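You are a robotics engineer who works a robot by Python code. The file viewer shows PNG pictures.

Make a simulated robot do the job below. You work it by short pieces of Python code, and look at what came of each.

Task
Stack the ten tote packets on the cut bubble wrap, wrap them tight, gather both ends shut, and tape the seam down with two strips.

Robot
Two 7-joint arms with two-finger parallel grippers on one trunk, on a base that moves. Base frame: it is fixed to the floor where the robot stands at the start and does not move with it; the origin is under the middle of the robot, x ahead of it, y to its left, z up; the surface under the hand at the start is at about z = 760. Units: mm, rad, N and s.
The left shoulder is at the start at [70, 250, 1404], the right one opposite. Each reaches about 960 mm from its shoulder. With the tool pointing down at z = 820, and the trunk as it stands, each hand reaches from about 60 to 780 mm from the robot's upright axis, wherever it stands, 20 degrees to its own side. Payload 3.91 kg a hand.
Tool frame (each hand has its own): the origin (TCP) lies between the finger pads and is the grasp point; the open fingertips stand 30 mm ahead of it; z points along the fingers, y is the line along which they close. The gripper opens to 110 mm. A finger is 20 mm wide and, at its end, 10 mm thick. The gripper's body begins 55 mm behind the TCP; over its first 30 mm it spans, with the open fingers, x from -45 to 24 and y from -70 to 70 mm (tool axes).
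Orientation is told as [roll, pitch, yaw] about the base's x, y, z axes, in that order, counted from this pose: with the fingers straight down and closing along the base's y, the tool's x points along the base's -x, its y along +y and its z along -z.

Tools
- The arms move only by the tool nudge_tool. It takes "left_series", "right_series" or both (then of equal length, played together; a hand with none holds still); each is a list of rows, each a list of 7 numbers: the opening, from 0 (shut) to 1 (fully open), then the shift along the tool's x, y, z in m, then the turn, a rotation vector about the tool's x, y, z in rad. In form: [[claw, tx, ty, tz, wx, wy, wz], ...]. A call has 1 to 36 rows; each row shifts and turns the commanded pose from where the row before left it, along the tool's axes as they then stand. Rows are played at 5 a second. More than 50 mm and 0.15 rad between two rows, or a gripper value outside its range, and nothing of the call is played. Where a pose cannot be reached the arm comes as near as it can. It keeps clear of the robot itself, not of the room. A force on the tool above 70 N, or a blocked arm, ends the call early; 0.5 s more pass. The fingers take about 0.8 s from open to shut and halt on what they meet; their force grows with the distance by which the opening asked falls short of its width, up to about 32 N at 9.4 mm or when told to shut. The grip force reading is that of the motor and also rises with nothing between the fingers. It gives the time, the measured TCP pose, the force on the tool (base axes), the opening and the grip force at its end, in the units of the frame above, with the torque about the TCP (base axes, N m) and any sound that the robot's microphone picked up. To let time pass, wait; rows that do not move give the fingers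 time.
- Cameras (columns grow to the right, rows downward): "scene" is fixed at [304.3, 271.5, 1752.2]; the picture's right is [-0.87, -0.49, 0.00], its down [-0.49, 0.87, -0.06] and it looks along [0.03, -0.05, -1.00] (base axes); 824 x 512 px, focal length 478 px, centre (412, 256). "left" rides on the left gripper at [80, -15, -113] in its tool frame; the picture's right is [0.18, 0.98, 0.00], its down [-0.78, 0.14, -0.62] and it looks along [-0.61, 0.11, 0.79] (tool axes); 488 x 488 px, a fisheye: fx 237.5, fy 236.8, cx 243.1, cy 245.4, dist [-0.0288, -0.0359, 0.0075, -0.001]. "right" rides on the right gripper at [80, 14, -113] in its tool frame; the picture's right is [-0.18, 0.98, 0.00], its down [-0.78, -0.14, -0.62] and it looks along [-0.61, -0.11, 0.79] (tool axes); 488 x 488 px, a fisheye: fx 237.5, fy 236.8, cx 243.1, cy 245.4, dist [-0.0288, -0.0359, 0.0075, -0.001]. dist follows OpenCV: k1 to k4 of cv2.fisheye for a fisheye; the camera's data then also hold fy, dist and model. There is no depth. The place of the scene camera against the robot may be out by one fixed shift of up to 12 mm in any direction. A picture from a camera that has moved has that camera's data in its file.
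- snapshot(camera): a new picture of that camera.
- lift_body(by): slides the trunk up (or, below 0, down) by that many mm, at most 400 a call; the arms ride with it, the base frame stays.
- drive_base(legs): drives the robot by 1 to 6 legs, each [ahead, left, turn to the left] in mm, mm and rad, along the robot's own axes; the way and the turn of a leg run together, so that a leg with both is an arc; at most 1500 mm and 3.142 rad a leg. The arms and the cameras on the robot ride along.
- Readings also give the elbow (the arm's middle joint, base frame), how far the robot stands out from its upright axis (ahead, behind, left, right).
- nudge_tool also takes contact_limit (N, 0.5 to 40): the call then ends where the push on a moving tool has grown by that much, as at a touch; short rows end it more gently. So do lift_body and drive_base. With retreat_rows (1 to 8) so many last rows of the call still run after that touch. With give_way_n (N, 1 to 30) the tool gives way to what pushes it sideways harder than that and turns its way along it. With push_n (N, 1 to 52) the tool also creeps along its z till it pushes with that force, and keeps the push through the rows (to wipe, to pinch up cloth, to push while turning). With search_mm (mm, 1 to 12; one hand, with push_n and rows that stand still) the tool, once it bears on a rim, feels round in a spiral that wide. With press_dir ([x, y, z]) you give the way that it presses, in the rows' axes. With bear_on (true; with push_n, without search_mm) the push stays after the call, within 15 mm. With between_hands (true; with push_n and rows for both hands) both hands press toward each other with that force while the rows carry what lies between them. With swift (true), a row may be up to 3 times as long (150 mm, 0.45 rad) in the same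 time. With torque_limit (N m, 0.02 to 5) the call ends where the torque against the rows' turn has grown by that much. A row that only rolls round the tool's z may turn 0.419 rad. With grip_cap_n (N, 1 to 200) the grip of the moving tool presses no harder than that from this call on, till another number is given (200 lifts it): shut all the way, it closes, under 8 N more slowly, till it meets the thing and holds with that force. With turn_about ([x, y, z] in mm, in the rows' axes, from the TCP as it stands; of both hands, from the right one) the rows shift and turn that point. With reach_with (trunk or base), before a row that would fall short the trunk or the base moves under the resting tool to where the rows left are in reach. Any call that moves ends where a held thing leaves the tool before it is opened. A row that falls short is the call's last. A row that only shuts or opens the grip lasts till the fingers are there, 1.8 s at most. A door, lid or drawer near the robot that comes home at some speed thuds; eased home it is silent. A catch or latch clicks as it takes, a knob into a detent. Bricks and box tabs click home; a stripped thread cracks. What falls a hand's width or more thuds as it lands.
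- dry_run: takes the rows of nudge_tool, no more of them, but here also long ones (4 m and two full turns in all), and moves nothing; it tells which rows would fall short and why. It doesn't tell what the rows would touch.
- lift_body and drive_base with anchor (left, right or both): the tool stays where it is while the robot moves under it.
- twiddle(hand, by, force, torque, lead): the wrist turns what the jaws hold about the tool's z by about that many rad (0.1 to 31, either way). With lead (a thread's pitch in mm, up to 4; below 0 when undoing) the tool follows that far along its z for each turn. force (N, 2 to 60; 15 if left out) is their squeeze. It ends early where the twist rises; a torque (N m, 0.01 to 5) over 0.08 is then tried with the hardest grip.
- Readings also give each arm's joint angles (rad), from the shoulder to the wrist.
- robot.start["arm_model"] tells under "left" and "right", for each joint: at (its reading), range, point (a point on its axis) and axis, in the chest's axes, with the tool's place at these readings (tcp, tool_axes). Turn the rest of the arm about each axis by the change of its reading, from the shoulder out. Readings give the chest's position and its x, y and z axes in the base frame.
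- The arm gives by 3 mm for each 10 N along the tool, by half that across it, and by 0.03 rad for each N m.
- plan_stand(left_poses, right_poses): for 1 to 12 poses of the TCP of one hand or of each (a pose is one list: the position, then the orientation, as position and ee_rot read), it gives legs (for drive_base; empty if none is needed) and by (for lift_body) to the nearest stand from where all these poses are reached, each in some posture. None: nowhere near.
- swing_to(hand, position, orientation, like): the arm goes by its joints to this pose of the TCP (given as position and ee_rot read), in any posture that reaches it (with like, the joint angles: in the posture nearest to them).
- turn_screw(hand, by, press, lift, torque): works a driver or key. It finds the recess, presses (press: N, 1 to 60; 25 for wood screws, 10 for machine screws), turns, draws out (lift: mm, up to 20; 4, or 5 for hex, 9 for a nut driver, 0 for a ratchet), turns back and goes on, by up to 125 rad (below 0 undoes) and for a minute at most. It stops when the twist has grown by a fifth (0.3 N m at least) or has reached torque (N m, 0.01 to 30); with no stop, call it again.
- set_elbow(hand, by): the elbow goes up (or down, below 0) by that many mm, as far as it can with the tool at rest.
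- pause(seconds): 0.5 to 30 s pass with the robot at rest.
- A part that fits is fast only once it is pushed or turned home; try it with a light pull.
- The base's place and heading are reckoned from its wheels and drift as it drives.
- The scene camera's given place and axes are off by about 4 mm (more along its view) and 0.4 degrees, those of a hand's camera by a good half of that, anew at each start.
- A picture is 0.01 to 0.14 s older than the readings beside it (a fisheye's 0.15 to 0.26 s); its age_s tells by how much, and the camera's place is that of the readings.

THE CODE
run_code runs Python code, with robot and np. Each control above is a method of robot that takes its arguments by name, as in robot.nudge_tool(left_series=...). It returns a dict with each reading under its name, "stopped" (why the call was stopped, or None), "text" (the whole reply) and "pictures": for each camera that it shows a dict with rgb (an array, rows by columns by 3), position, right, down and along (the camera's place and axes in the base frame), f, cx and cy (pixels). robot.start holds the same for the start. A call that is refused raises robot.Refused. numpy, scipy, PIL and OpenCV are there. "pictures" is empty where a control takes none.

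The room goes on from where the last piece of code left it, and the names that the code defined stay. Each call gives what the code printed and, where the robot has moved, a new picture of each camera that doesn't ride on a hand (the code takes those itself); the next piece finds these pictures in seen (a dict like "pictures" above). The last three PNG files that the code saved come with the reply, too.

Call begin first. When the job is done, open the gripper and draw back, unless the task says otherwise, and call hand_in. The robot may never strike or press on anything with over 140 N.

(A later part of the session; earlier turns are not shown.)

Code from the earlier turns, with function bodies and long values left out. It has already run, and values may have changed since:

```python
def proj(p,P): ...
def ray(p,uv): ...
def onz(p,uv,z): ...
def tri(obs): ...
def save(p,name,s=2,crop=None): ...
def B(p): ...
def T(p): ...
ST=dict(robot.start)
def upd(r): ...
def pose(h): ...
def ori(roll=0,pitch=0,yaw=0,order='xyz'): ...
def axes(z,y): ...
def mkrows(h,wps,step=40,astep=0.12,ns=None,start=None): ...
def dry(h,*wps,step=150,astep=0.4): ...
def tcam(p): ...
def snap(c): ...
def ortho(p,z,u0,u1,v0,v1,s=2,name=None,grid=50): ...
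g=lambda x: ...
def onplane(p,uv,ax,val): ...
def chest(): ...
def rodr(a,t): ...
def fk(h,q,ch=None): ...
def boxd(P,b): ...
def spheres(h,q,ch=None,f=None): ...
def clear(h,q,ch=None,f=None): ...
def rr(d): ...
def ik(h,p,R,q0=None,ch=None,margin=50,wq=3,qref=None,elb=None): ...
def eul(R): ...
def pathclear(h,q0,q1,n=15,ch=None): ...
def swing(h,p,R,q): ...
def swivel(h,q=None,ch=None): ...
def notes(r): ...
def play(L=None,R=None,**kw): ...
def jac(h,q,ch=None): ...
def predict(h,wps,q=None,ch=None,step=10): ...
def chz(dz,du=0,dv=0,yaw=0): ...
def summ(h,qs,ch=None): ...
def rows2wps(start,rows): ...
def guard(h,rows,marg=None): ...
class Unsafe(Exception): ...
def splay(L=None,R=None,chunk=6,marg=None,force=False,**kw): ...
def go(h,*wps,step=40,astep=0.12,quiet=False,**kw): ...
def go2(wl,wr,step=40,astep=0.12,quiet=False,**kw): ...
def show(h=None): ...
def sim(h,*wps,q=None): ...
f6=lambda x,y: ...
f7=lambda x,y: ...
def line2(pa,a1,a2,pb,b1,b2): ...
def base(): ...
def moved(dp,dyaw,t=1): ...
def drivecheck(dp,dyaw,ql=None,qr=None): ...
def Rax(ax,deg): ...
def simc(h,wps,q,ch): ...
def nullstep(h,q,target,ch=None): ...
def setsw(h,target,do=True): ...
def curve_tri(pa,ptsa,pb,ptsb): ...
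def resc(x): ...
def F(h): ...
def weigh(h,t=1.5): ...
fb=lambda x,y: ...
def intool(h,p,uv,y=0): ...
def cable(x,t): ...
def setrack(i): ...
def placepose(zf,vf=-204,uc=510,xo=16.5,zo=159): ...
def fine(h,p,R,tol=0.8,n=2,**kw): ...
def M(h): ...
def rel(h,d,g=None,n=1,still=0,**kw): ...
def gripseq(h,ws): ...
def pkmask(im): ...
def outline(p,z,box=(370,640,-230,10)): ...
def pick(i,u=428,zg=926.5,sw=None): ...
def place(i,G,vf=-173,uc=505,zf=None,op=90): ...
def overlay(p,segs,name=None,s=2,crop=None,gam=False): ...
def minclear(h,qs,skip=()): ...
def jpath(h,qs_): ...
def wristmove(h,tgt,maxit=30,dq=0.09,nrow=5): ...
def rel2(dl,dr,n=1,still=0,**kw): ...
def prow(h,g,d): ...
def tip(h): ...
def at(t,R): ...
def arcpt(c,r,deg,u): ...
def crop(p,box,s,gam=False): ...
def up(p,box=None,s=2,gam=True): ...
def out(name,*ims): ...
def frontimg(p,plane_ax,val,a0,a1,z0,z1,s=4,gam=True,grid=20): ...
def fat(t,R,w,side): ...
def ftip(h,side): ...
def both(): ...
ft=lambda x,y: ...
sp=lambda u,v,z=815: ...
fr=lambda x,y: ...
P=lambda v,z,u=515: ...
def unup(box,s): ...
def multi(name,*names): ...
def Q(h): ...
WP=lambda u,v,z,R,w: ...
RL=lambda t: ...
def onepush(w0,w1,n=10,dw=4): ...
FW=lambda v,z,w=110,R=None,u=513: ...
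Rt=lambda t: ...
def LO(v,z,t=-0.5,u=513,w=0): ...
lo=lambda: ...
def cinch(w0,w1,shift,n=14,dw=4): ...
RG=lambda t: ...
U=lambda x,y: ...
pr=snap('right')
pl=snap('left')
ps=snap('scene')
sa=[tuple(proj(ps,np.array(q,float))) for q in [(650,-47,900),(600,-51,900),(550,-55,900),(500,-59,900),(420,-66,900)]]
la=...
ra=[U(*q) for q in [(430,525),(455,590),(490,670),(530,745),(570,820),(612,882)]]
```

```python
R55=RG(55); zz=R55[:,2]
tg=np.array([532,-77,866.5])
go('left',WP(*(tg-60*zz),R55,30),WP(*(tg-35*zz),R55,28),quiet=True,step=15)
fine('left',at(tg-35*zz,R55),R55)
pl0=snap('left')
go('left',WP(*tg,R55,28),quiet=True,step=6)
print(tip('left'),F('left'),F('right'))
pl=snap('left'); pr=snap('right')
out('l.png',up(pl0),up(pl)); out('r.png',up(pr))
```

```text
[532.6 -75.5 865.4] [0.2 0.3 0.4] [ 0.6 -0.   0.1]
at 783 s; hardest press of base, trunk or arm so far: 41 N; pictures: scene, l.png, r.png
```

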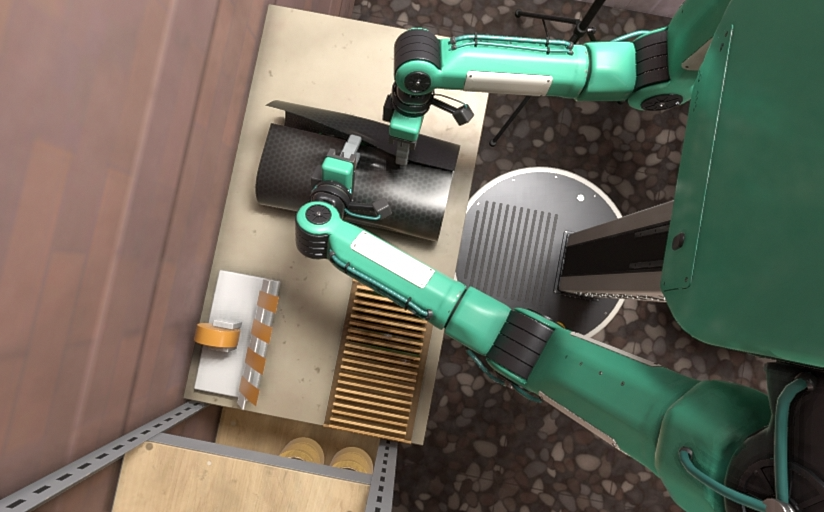

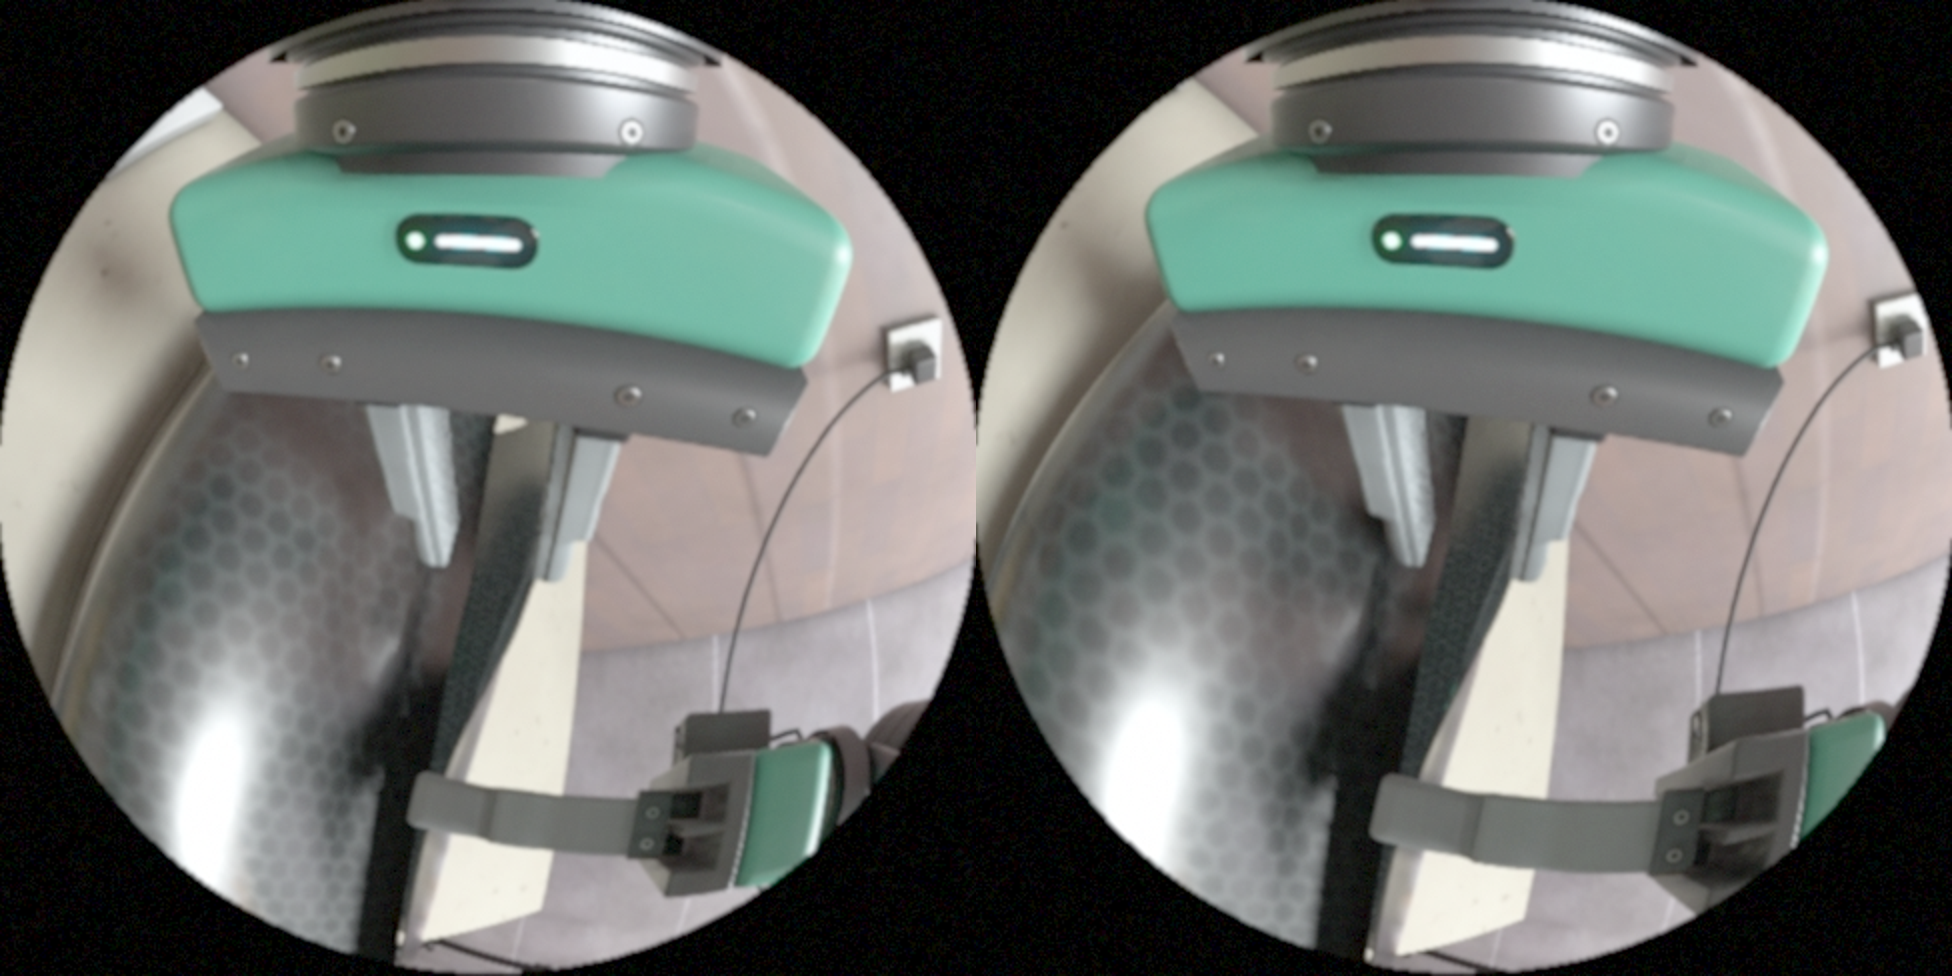

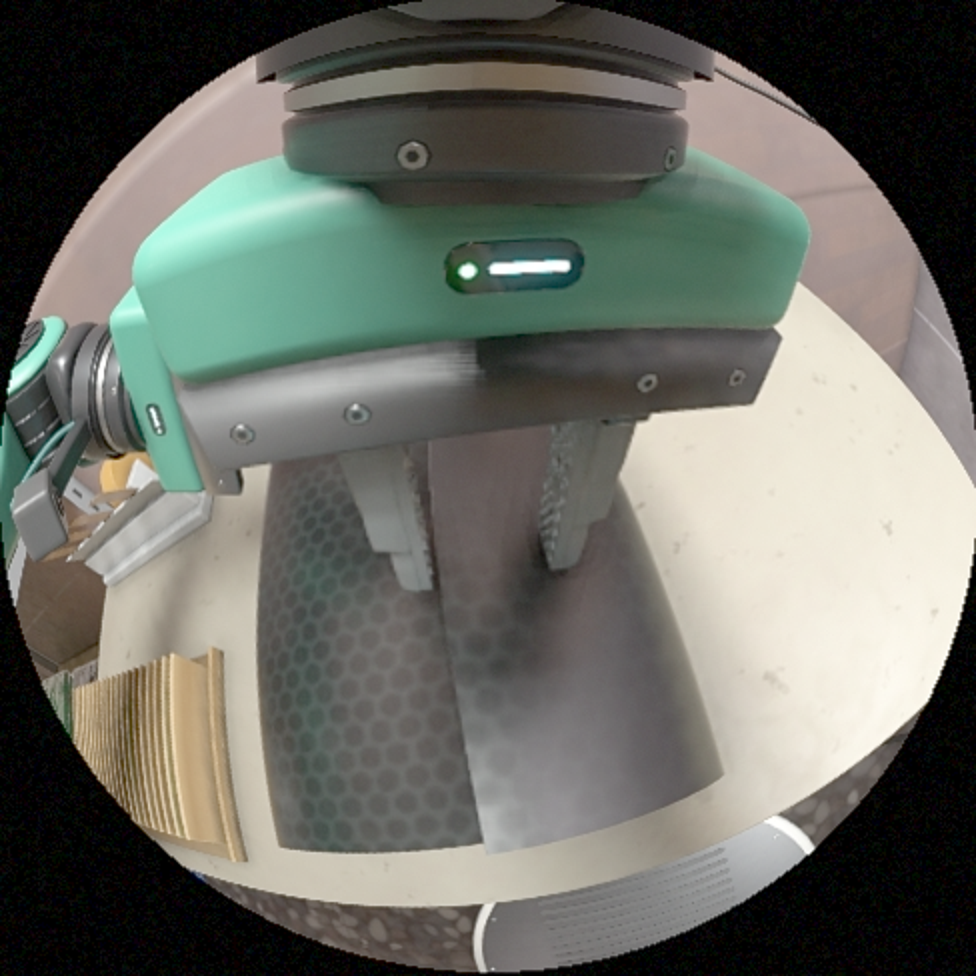

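```python
pl=snap('left'); ps=snap('scene')
_=ortho(ps,880,400,720,-180,0,3,'o.png',20)
out('z.png',up(pl,None,4)[800:1900,600:1300])
```

```text
at 783 s; hardest press of base, trunk or arm so far: 41 N; pictures: o.png, z.png
```

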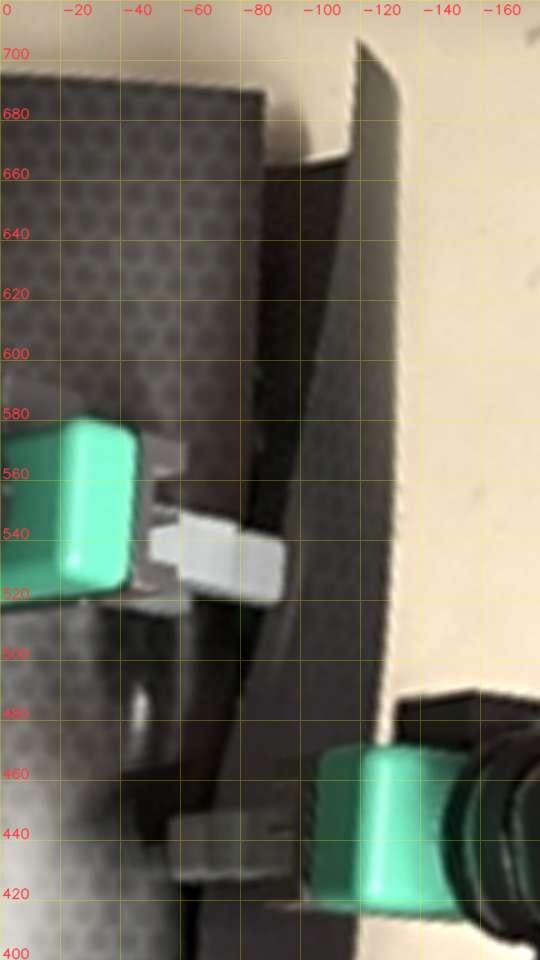

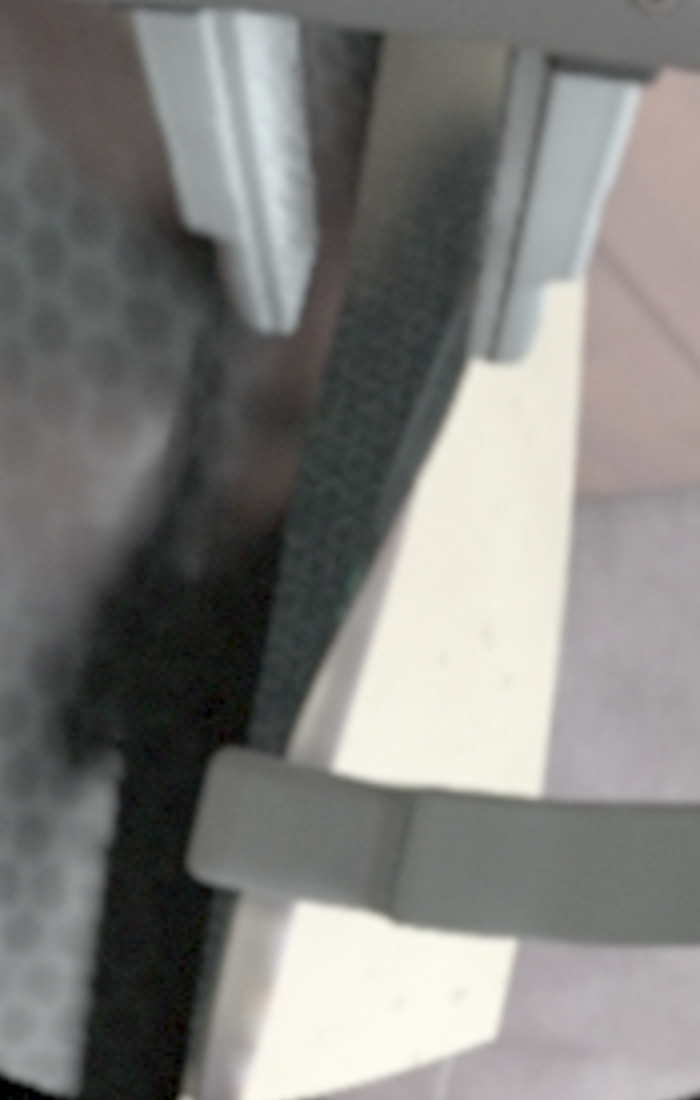

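```python
R50=RG(50)
go('left',WP(532,-78,874,R55,28),WP(532,-92,871,R50,26),WP(532,-104,861,R50,22),quiet=True,step=5)
print(tip('left'),F('left'),F('right'))
pl0=snap('left')
gripseq('left',[14,8,0,0,0,0])
show('left')
pl=snap('left'); pr=snap('right')
out('l.png',up(pl0,None,4)[800:1900,600:1300],up(pl,None,4)[800:1900,600:1300])
```

```text
[ 532.4 -107.2  861. ] [-0.2  0.3  0.6] [ 0.4 -1.1 -0.2]
left p [533.2 -83.8 880.4] z [-0.04, -0.76, -0.64] y [0.03, 0.64, -0.76] F [-1.   0.4  0.3] w 3.7 gf 27.3 elb [ 200.7  203.2 1067.9] sw 1.2 q [0.29, -0.1, -0.38, 1.14, 0.88, -1.24, 0.13] {}
at 788 s; hardest press of base, trunk or arm so far: 41 N; pictures: scene, l.png
```

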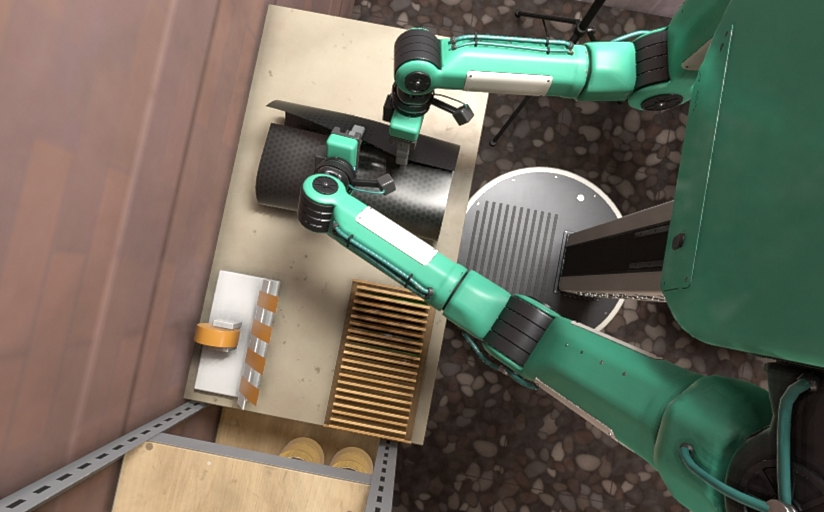

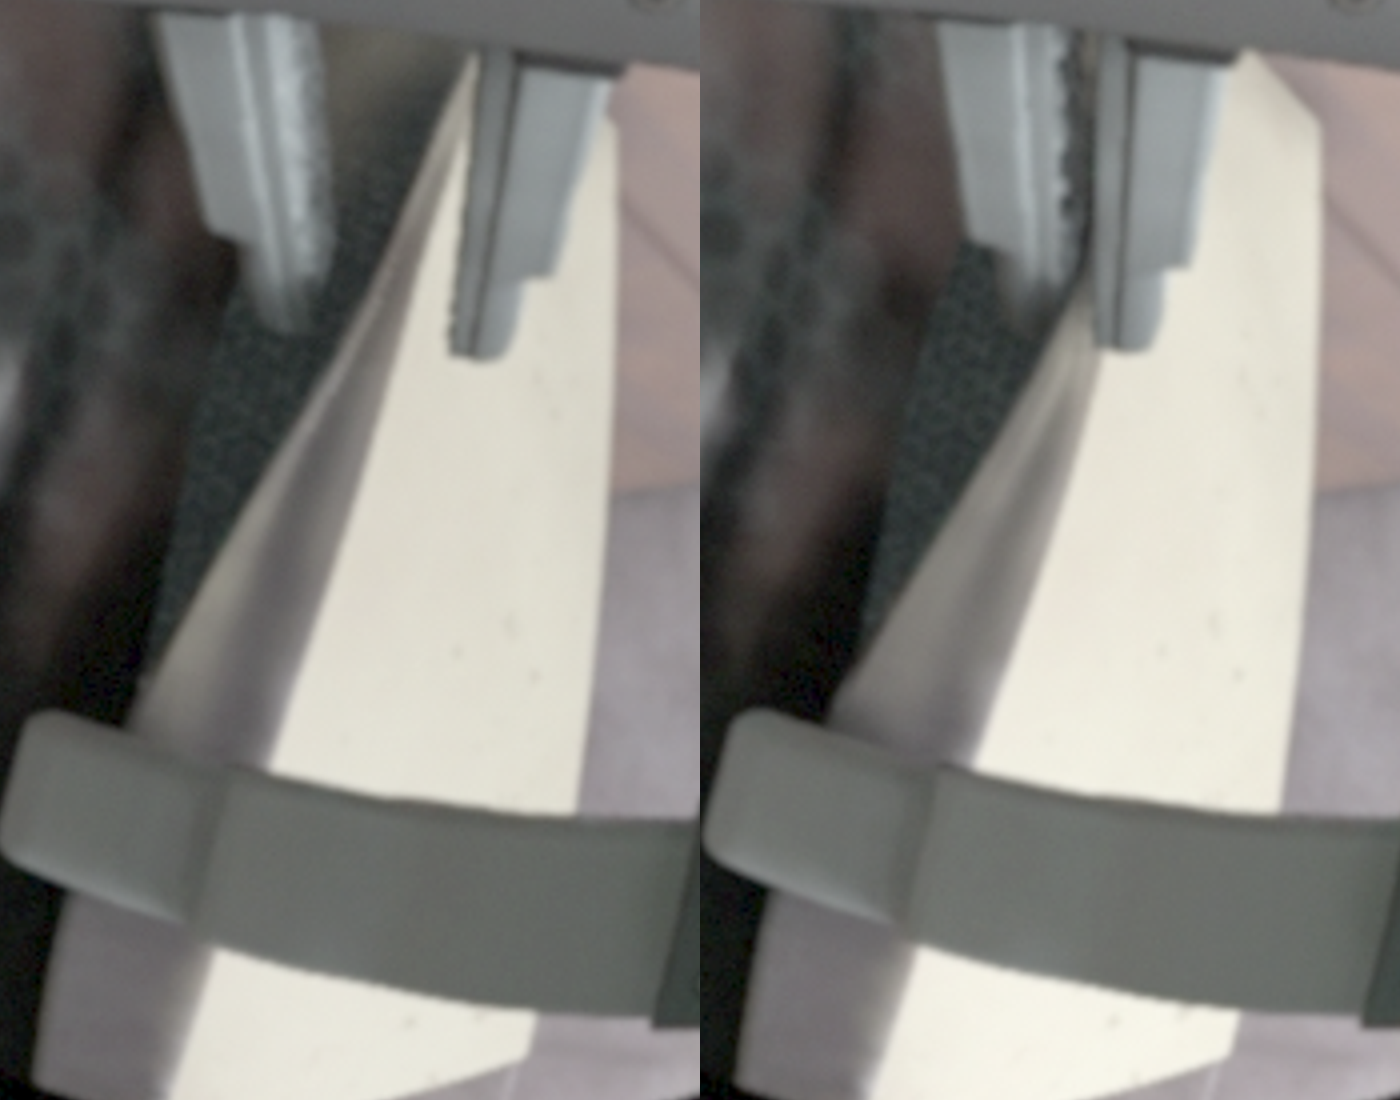

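```python
go('right',FW(-118,880,56,Rt(22),u=440),FW(-140,925,56,Rt(15),u=440),quiet=True,step=12)
go('left',WP(532,-85,880,RG(50),0),WP(532,-60,884,RG(56),0),WP(532,-42,878,RG(62),0),quiet=True,step=6)
print(tip('left'),F('left'),ST['left_width'])
Rfv=ori(0,-28,10)
sim('right',(np.array([370,-110,915.]),Rfv,110))
pr=snap('right'); pl=snap('left'); ps=snap('scene')
out('l.png',up(pr),up(pl))
_=ortho(ps,840,280,800,-300,200,1.5,'o.png')
```

```text
[532.5 -40.2 878.2] [-0.2 -0.2 -0.8] 3.4
right {'soft': 32, 'soft2': -23} lim [0.81, 0.39, 2.1, 0.47, 2.61, 0.18, 2.65] q [-0.34, 0.14, -0.47, 2.04, -0.19, -1.22, 0.33] elb [ -44.9 -298.3 1061.6] -3.3
at 796 s; hardest press of base, trunk or arm so far: 41 N; pictures: scene, l.png, o.png
```

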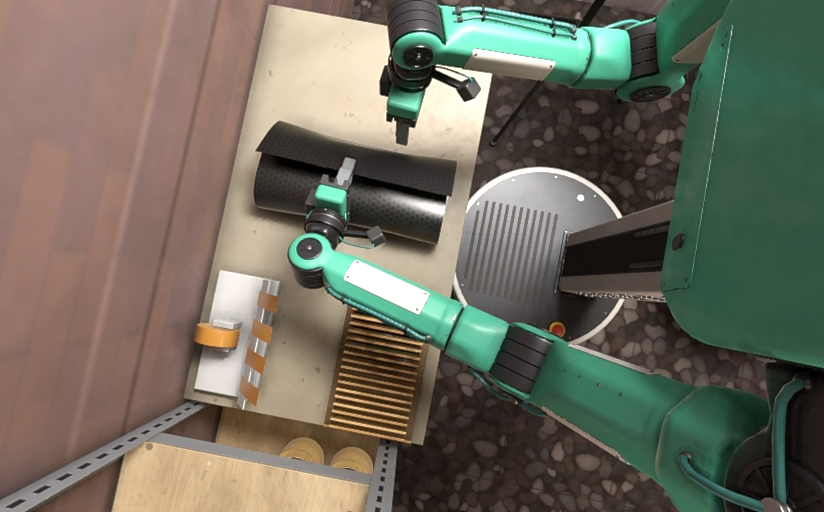

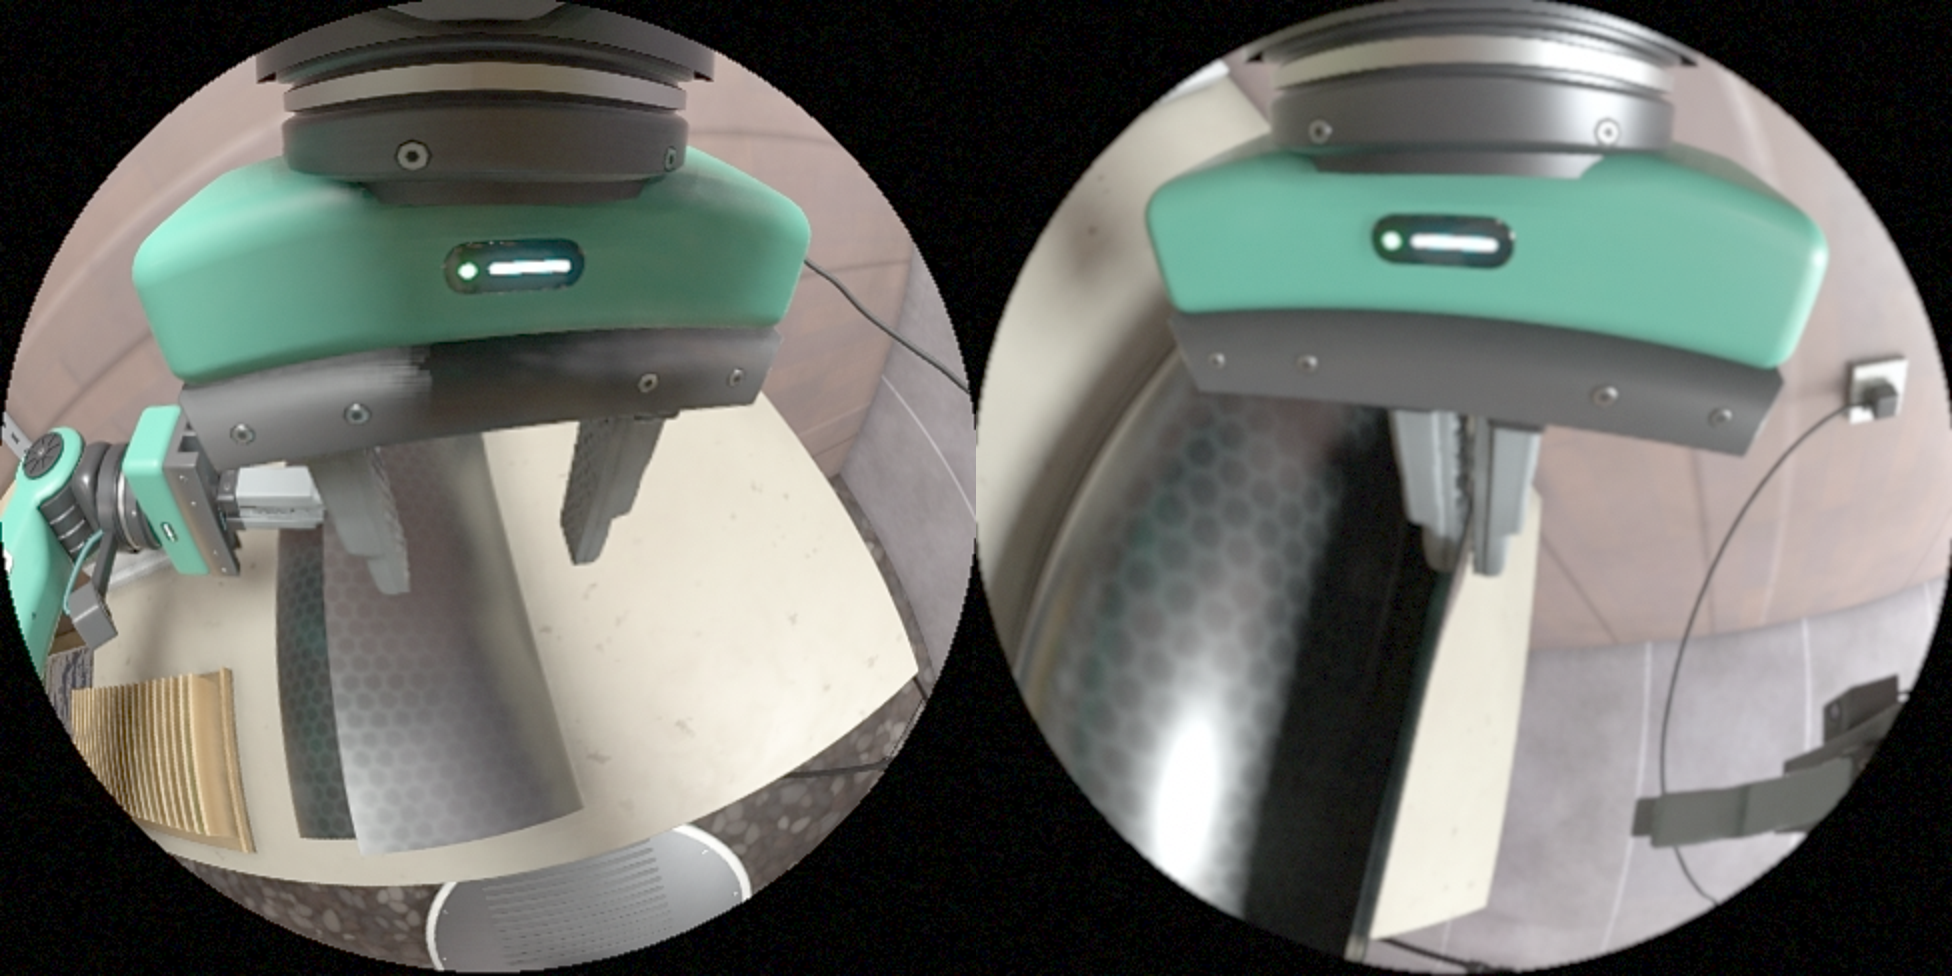

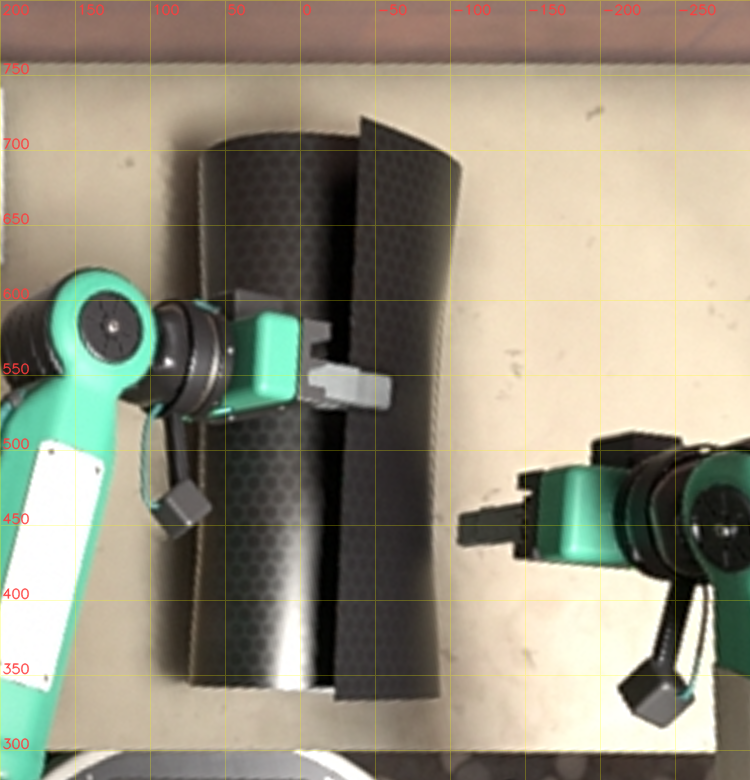

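```python
go('left',WP(532,-28,868,RG(66),0),WP(532,-16,856,RG(70),0),quiet=True,step=4)
print(tip('left'),F('left'),ST['left_width'])
pr=snap('right'); pl=snap('left'); ps=snap('scene')
out('l.png',up(pr),up(pl))
_=ortho(ps,836,280,800,-300,200,1.5,'o.png')
print(pl['position'])
```

```text
Traceback (most recent call last):
  File "code164", line 2, in <module>
    go('left',WP(532,-28,868,RG(66),0),WP(532,-16,856,RG(70),0),quiet=True,step=4)
    ~~^^^^^^^^^^^^^^^^^^^^^^^^^^^^^^^^^^^^^^^^^^^^^^^^^^^^^^^^^^^^^^^^^^^^^^^^^^^^
  File "code17", line 39, in go
    r=splay(L=rows,**kw) if h=='left' else splay(R=rows,**kw)
      ~~~~~^^^^^^^^^^^^^
  File "code17", line 32, in splay
    if bad: raise Unsafe(f'{h} at row {i}/{n}: {bad}')
            ^^^^^^^^^^^^^^^^^^^^^^^^^^^^^^^^^^^^^^^^^^
Unsafe: left at row 0/10: {'tape': 24}
at 796 s; hardest press of base, trunk or arm so far: 41 N; pictures: none, as the robot has not moved
```

```python
sim('left',WP(532,-28,868,RG(62),0),WP(532,-16,856,RG(62),0),WP(532,0,852,RG(62),0))
go('left',WP(532,-28,868,RG(62),0),WP(532,-16,856,RG(62),0),quiet=True,step=4)
print(tip('left'),F('left'),ST['left_width'])
pr=snap('right'); pl=snap('left'); ps=snap('scene')
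out('l.png',up(pr),up(pl))
_=ortho(ps,836,280,800,-300,200,1.5,'o.png')
print(pl['position'])
```

```text
left {'rack': 69, 'divid': 69, 'tape': 38} lim [1.4, 0.38, 2.32, 1.04, 1.67, 0.65, 2.84] q [0.26, 0.02, -0.21, 1.08, 1.19, -1.35, -0.16] elb [ 192.4  254.3 1062.1] 6.3
[531.5 -16.2 855.1] [-0.5 -1.5  0.3] 3.4
[458.6 108.5 935.7]
at 798 s; hardest press of base, trunk or arm so far: 41 N; pictures: scene, l.png, o.png
```

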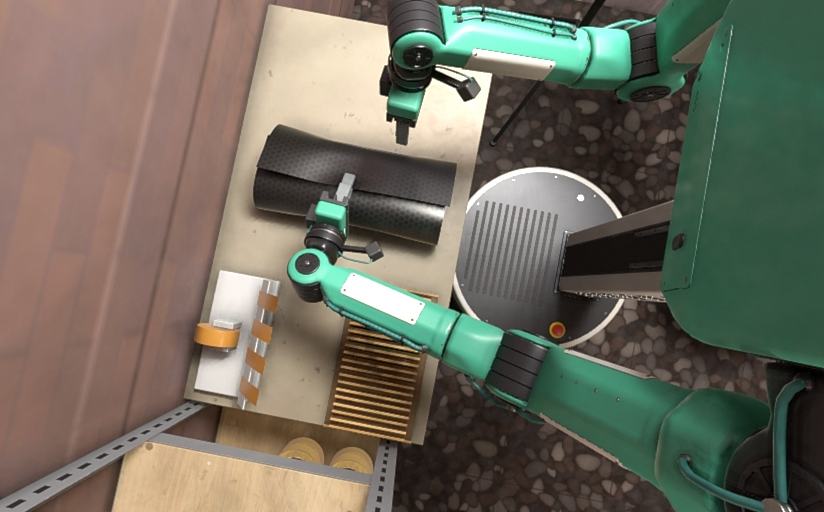

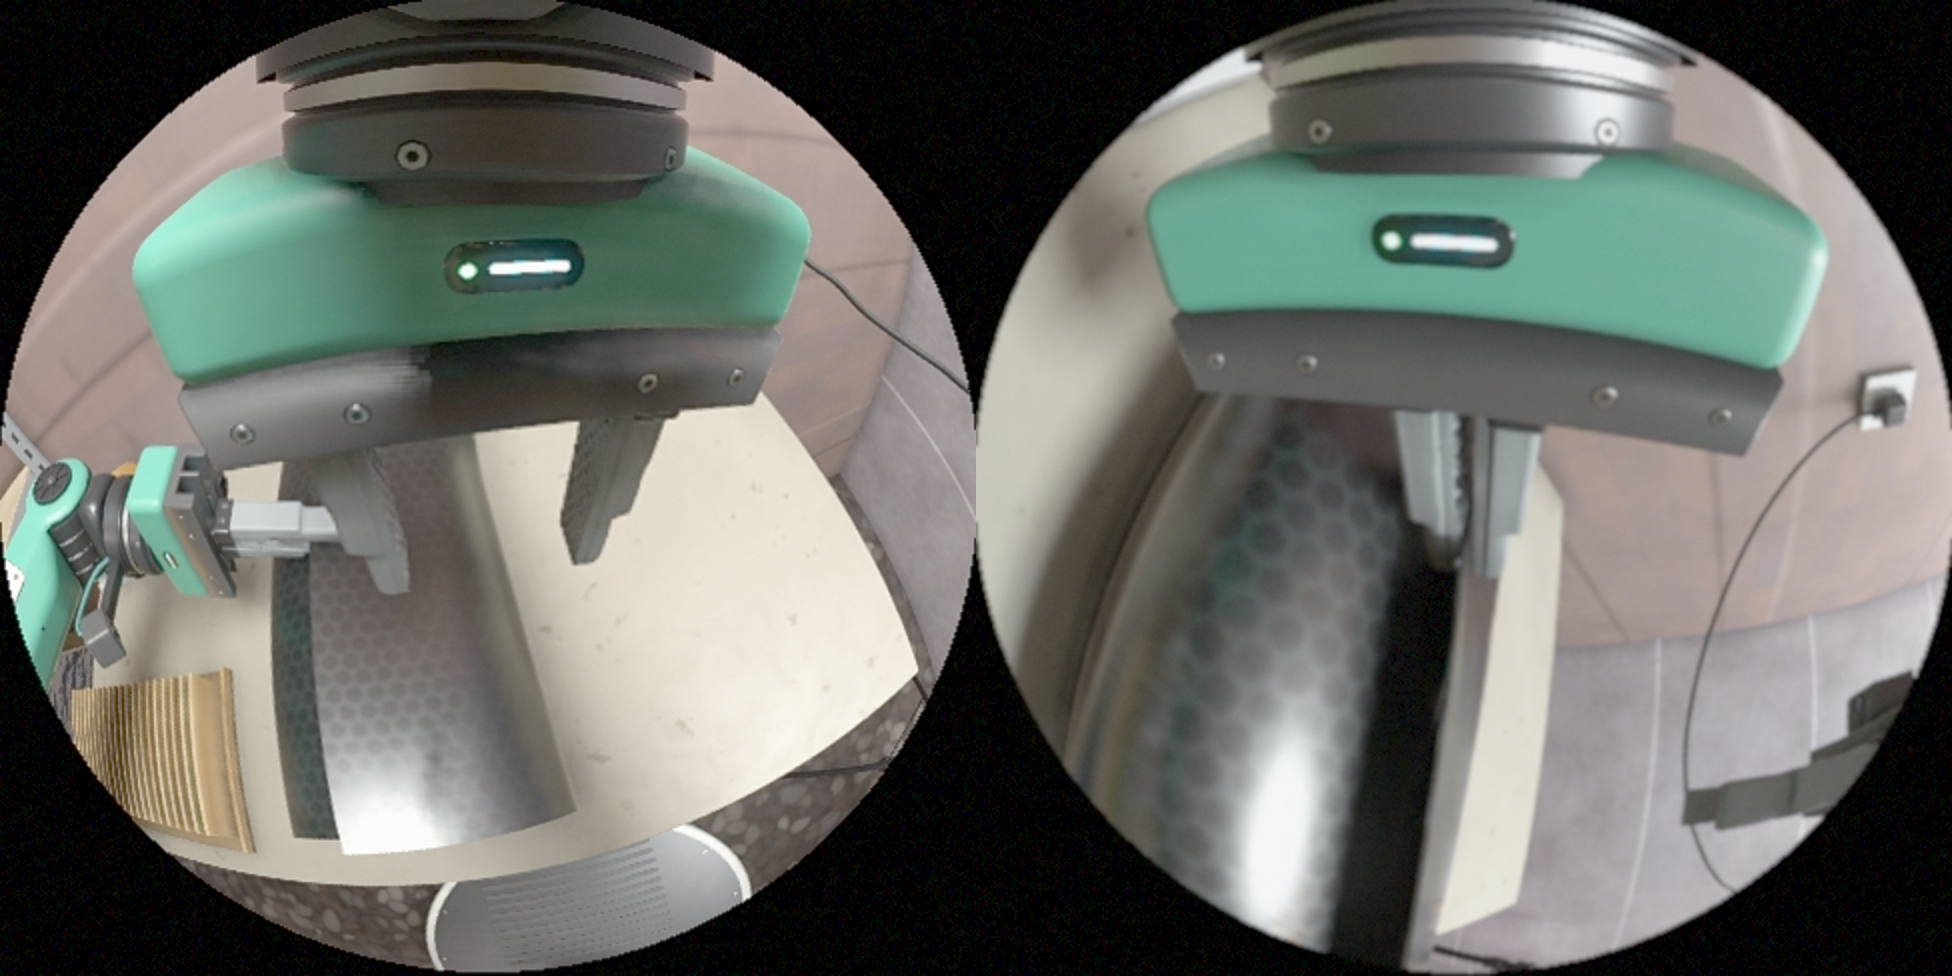

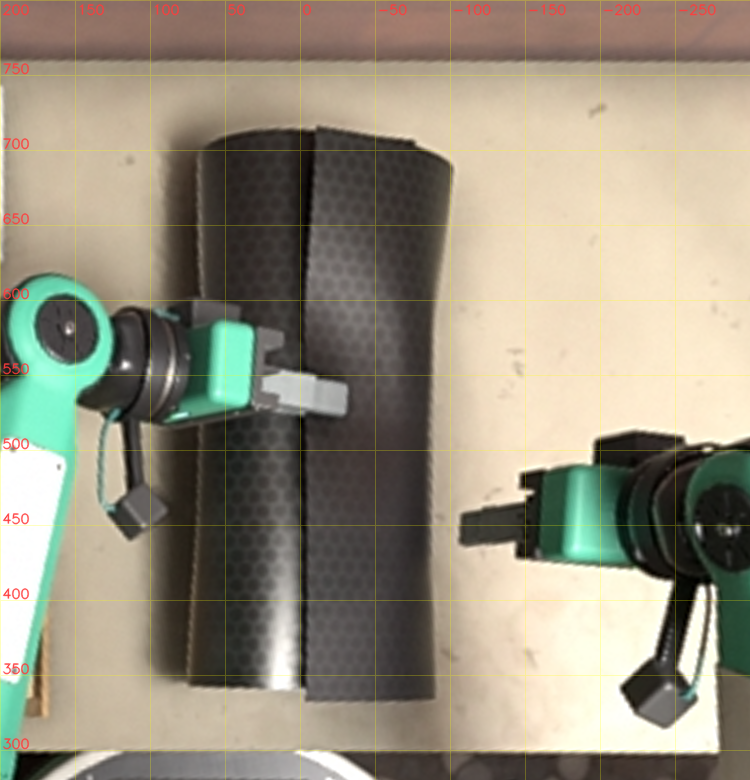

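```python
def TW(u,v,z,t,w):  # centre between the fingertips
    R=Rt(t); return WP(u,v,z,R,w)
sim('right',TW(450,-60,920,5,70),TW(458,-8,885,-2,70),TW(458,-6,838,-4,70))
go('right',TW(450,-60,920,5,70),TW(458,-8,885,-2,70),quiet=True)
go('right',TW(458,-4,862,-4,70),quiet=True,step=8)
show('right'); print(ftip('right',-1),ftip('right',1))
pr=snap('right'); pl=snap('left')
out('l.png',up(pr),up(pl))
```

```text
right {'soft': 72, 'soft2': 91} lim [1.15, 0.24, 2.05, 0.6, 2.61, 0.17, 2.42] q [0.13, -0.16, -0.51, 1.44, -0.13, -1.67, 0.58] elb [ 139.5 -178.4 1054.9] -5.3
right p [456.6  -3.4 890. ] z [-0.0, -0.07, -1.0] y [0.06, 1.0, -0.07] F [-0.1  0.1 -0.1] w 69.7 gf 0.1 elb [ 134.8 -176.5 1052.4] sw -5.4 q [0.13, -0.16, -0.52, 1.51, -0.14, -1.74, 0.58] {'soft': 72}
[454.5 -40.3 862.7] [458.4  29.1 857.5]
at 802 s; hardest press of base, trunk or arm so far: 41 N; pictures: scene, l.png
```

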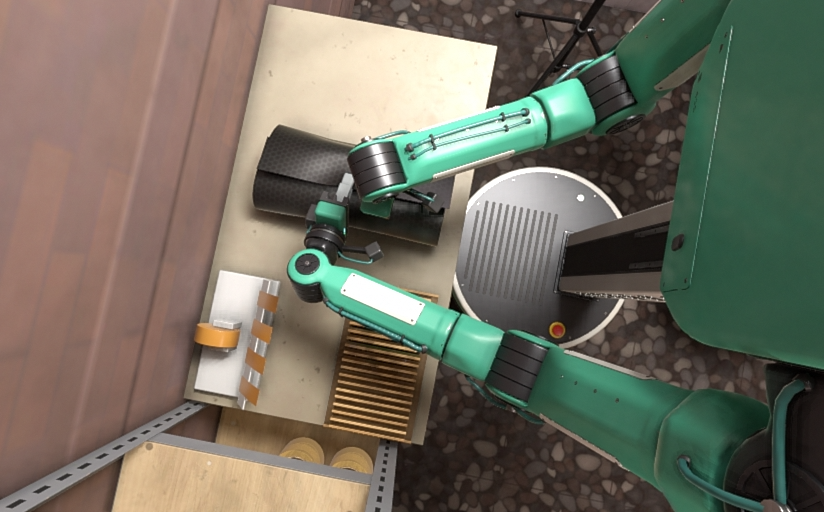

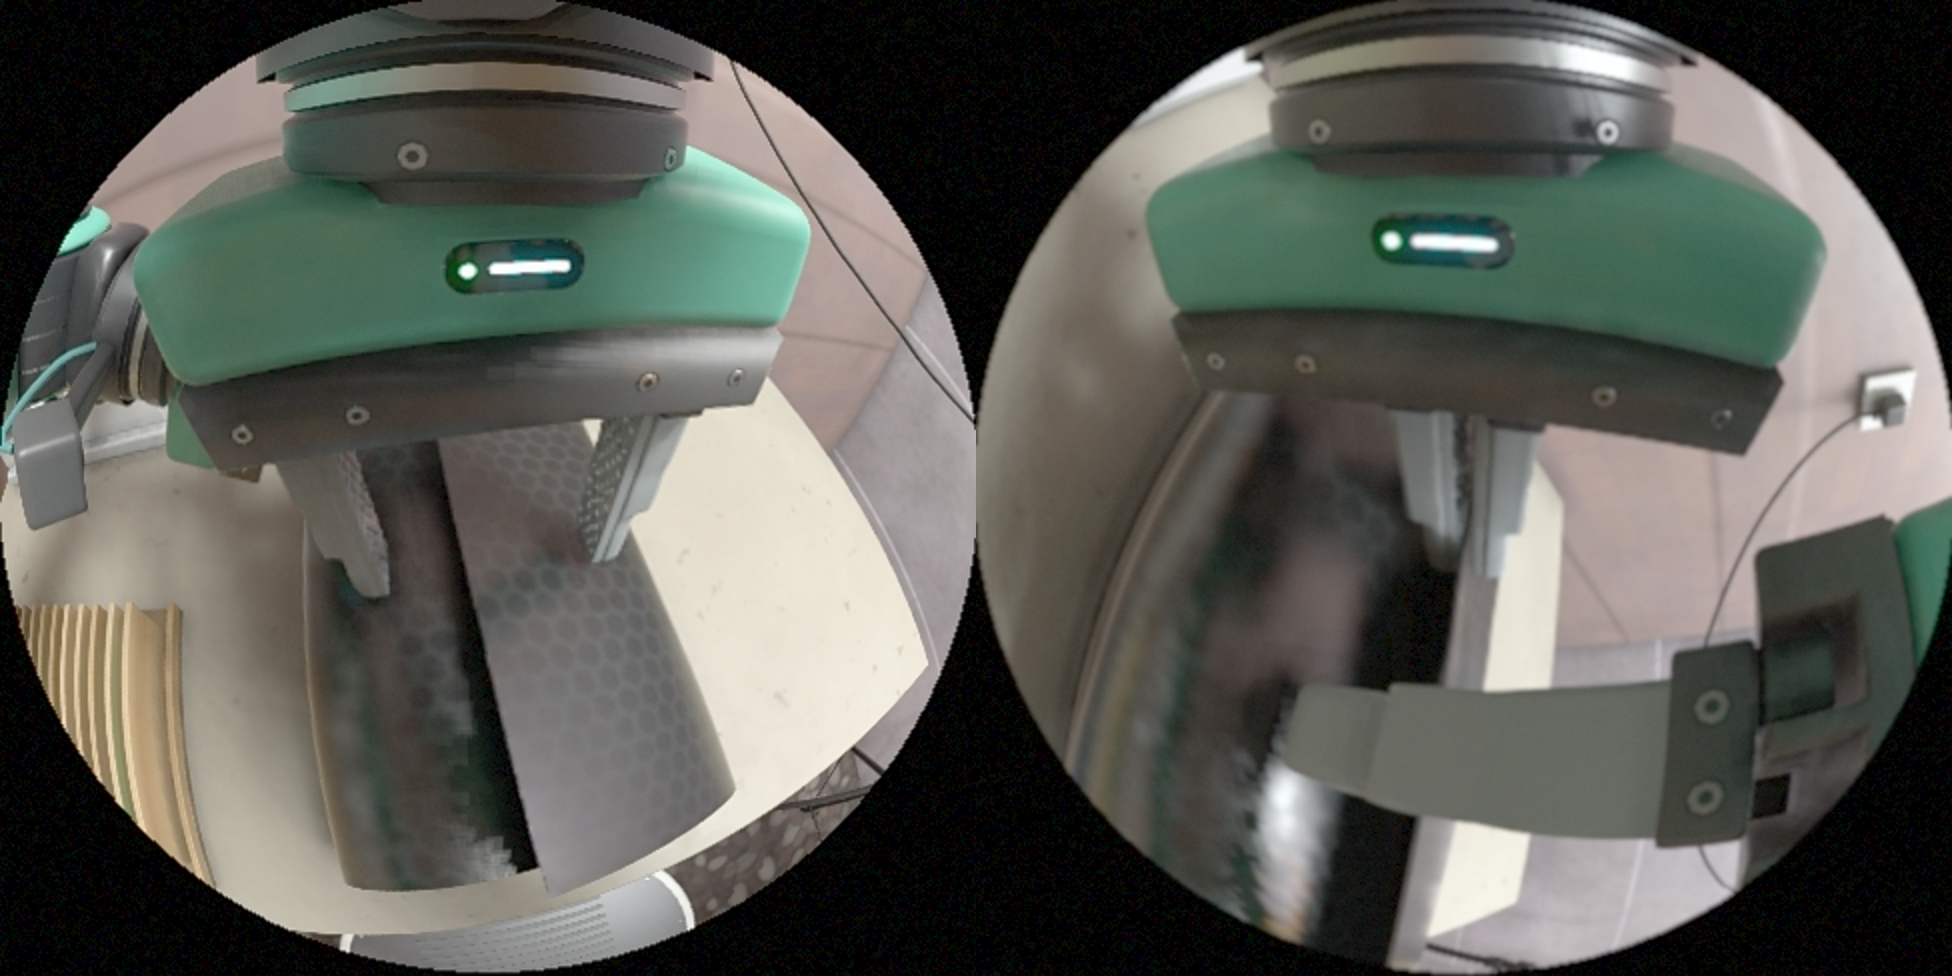

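```python
def LF(u,v,z,t,w):  # by the +y finger's inner tip edge
    R=Rt(t); return (fat(np.array([u,v,z],float),R,w,1),R,w)
go('right',LF(462,38,855,-4,76),LF(462,36,842,-4,76),LF(462,33,834,-4,76),quiet=True,step=4)
print(ftip('right',-1),ftip('right',1),F('right'),M('right'),F('left'))
go('right',LF(462,22,833.5,-4,76),quiet=True,step=3)
print(ftip('right',-1),ftip('right',1),F('right'),M('right'),F('left'))
pr=snap('right'); pl=snap('left'); ps=snap('scene')
out('l.png',up(pr),up(pl))
_=ortho(ps,836,280,800,-300,200,1.5,'o.png')
```

```text
[458.1 -39.7 841. ] [462.4  35.5 836.3] [ 0.8 -0.7  4.1] [148.5 -60.5 -10. ] [ 0.4  0.1 -0.1]
[458.7 -53.3 840.2] [463.2  22.  835.3] [2.  1.1 8.4] [338.2 -61.1 -10. ] [-0.2 -1.   0.4]
at 806 s; hardest press of base, trunk or arm so far: 41 N; pictures: scene, l.png, o.png
```

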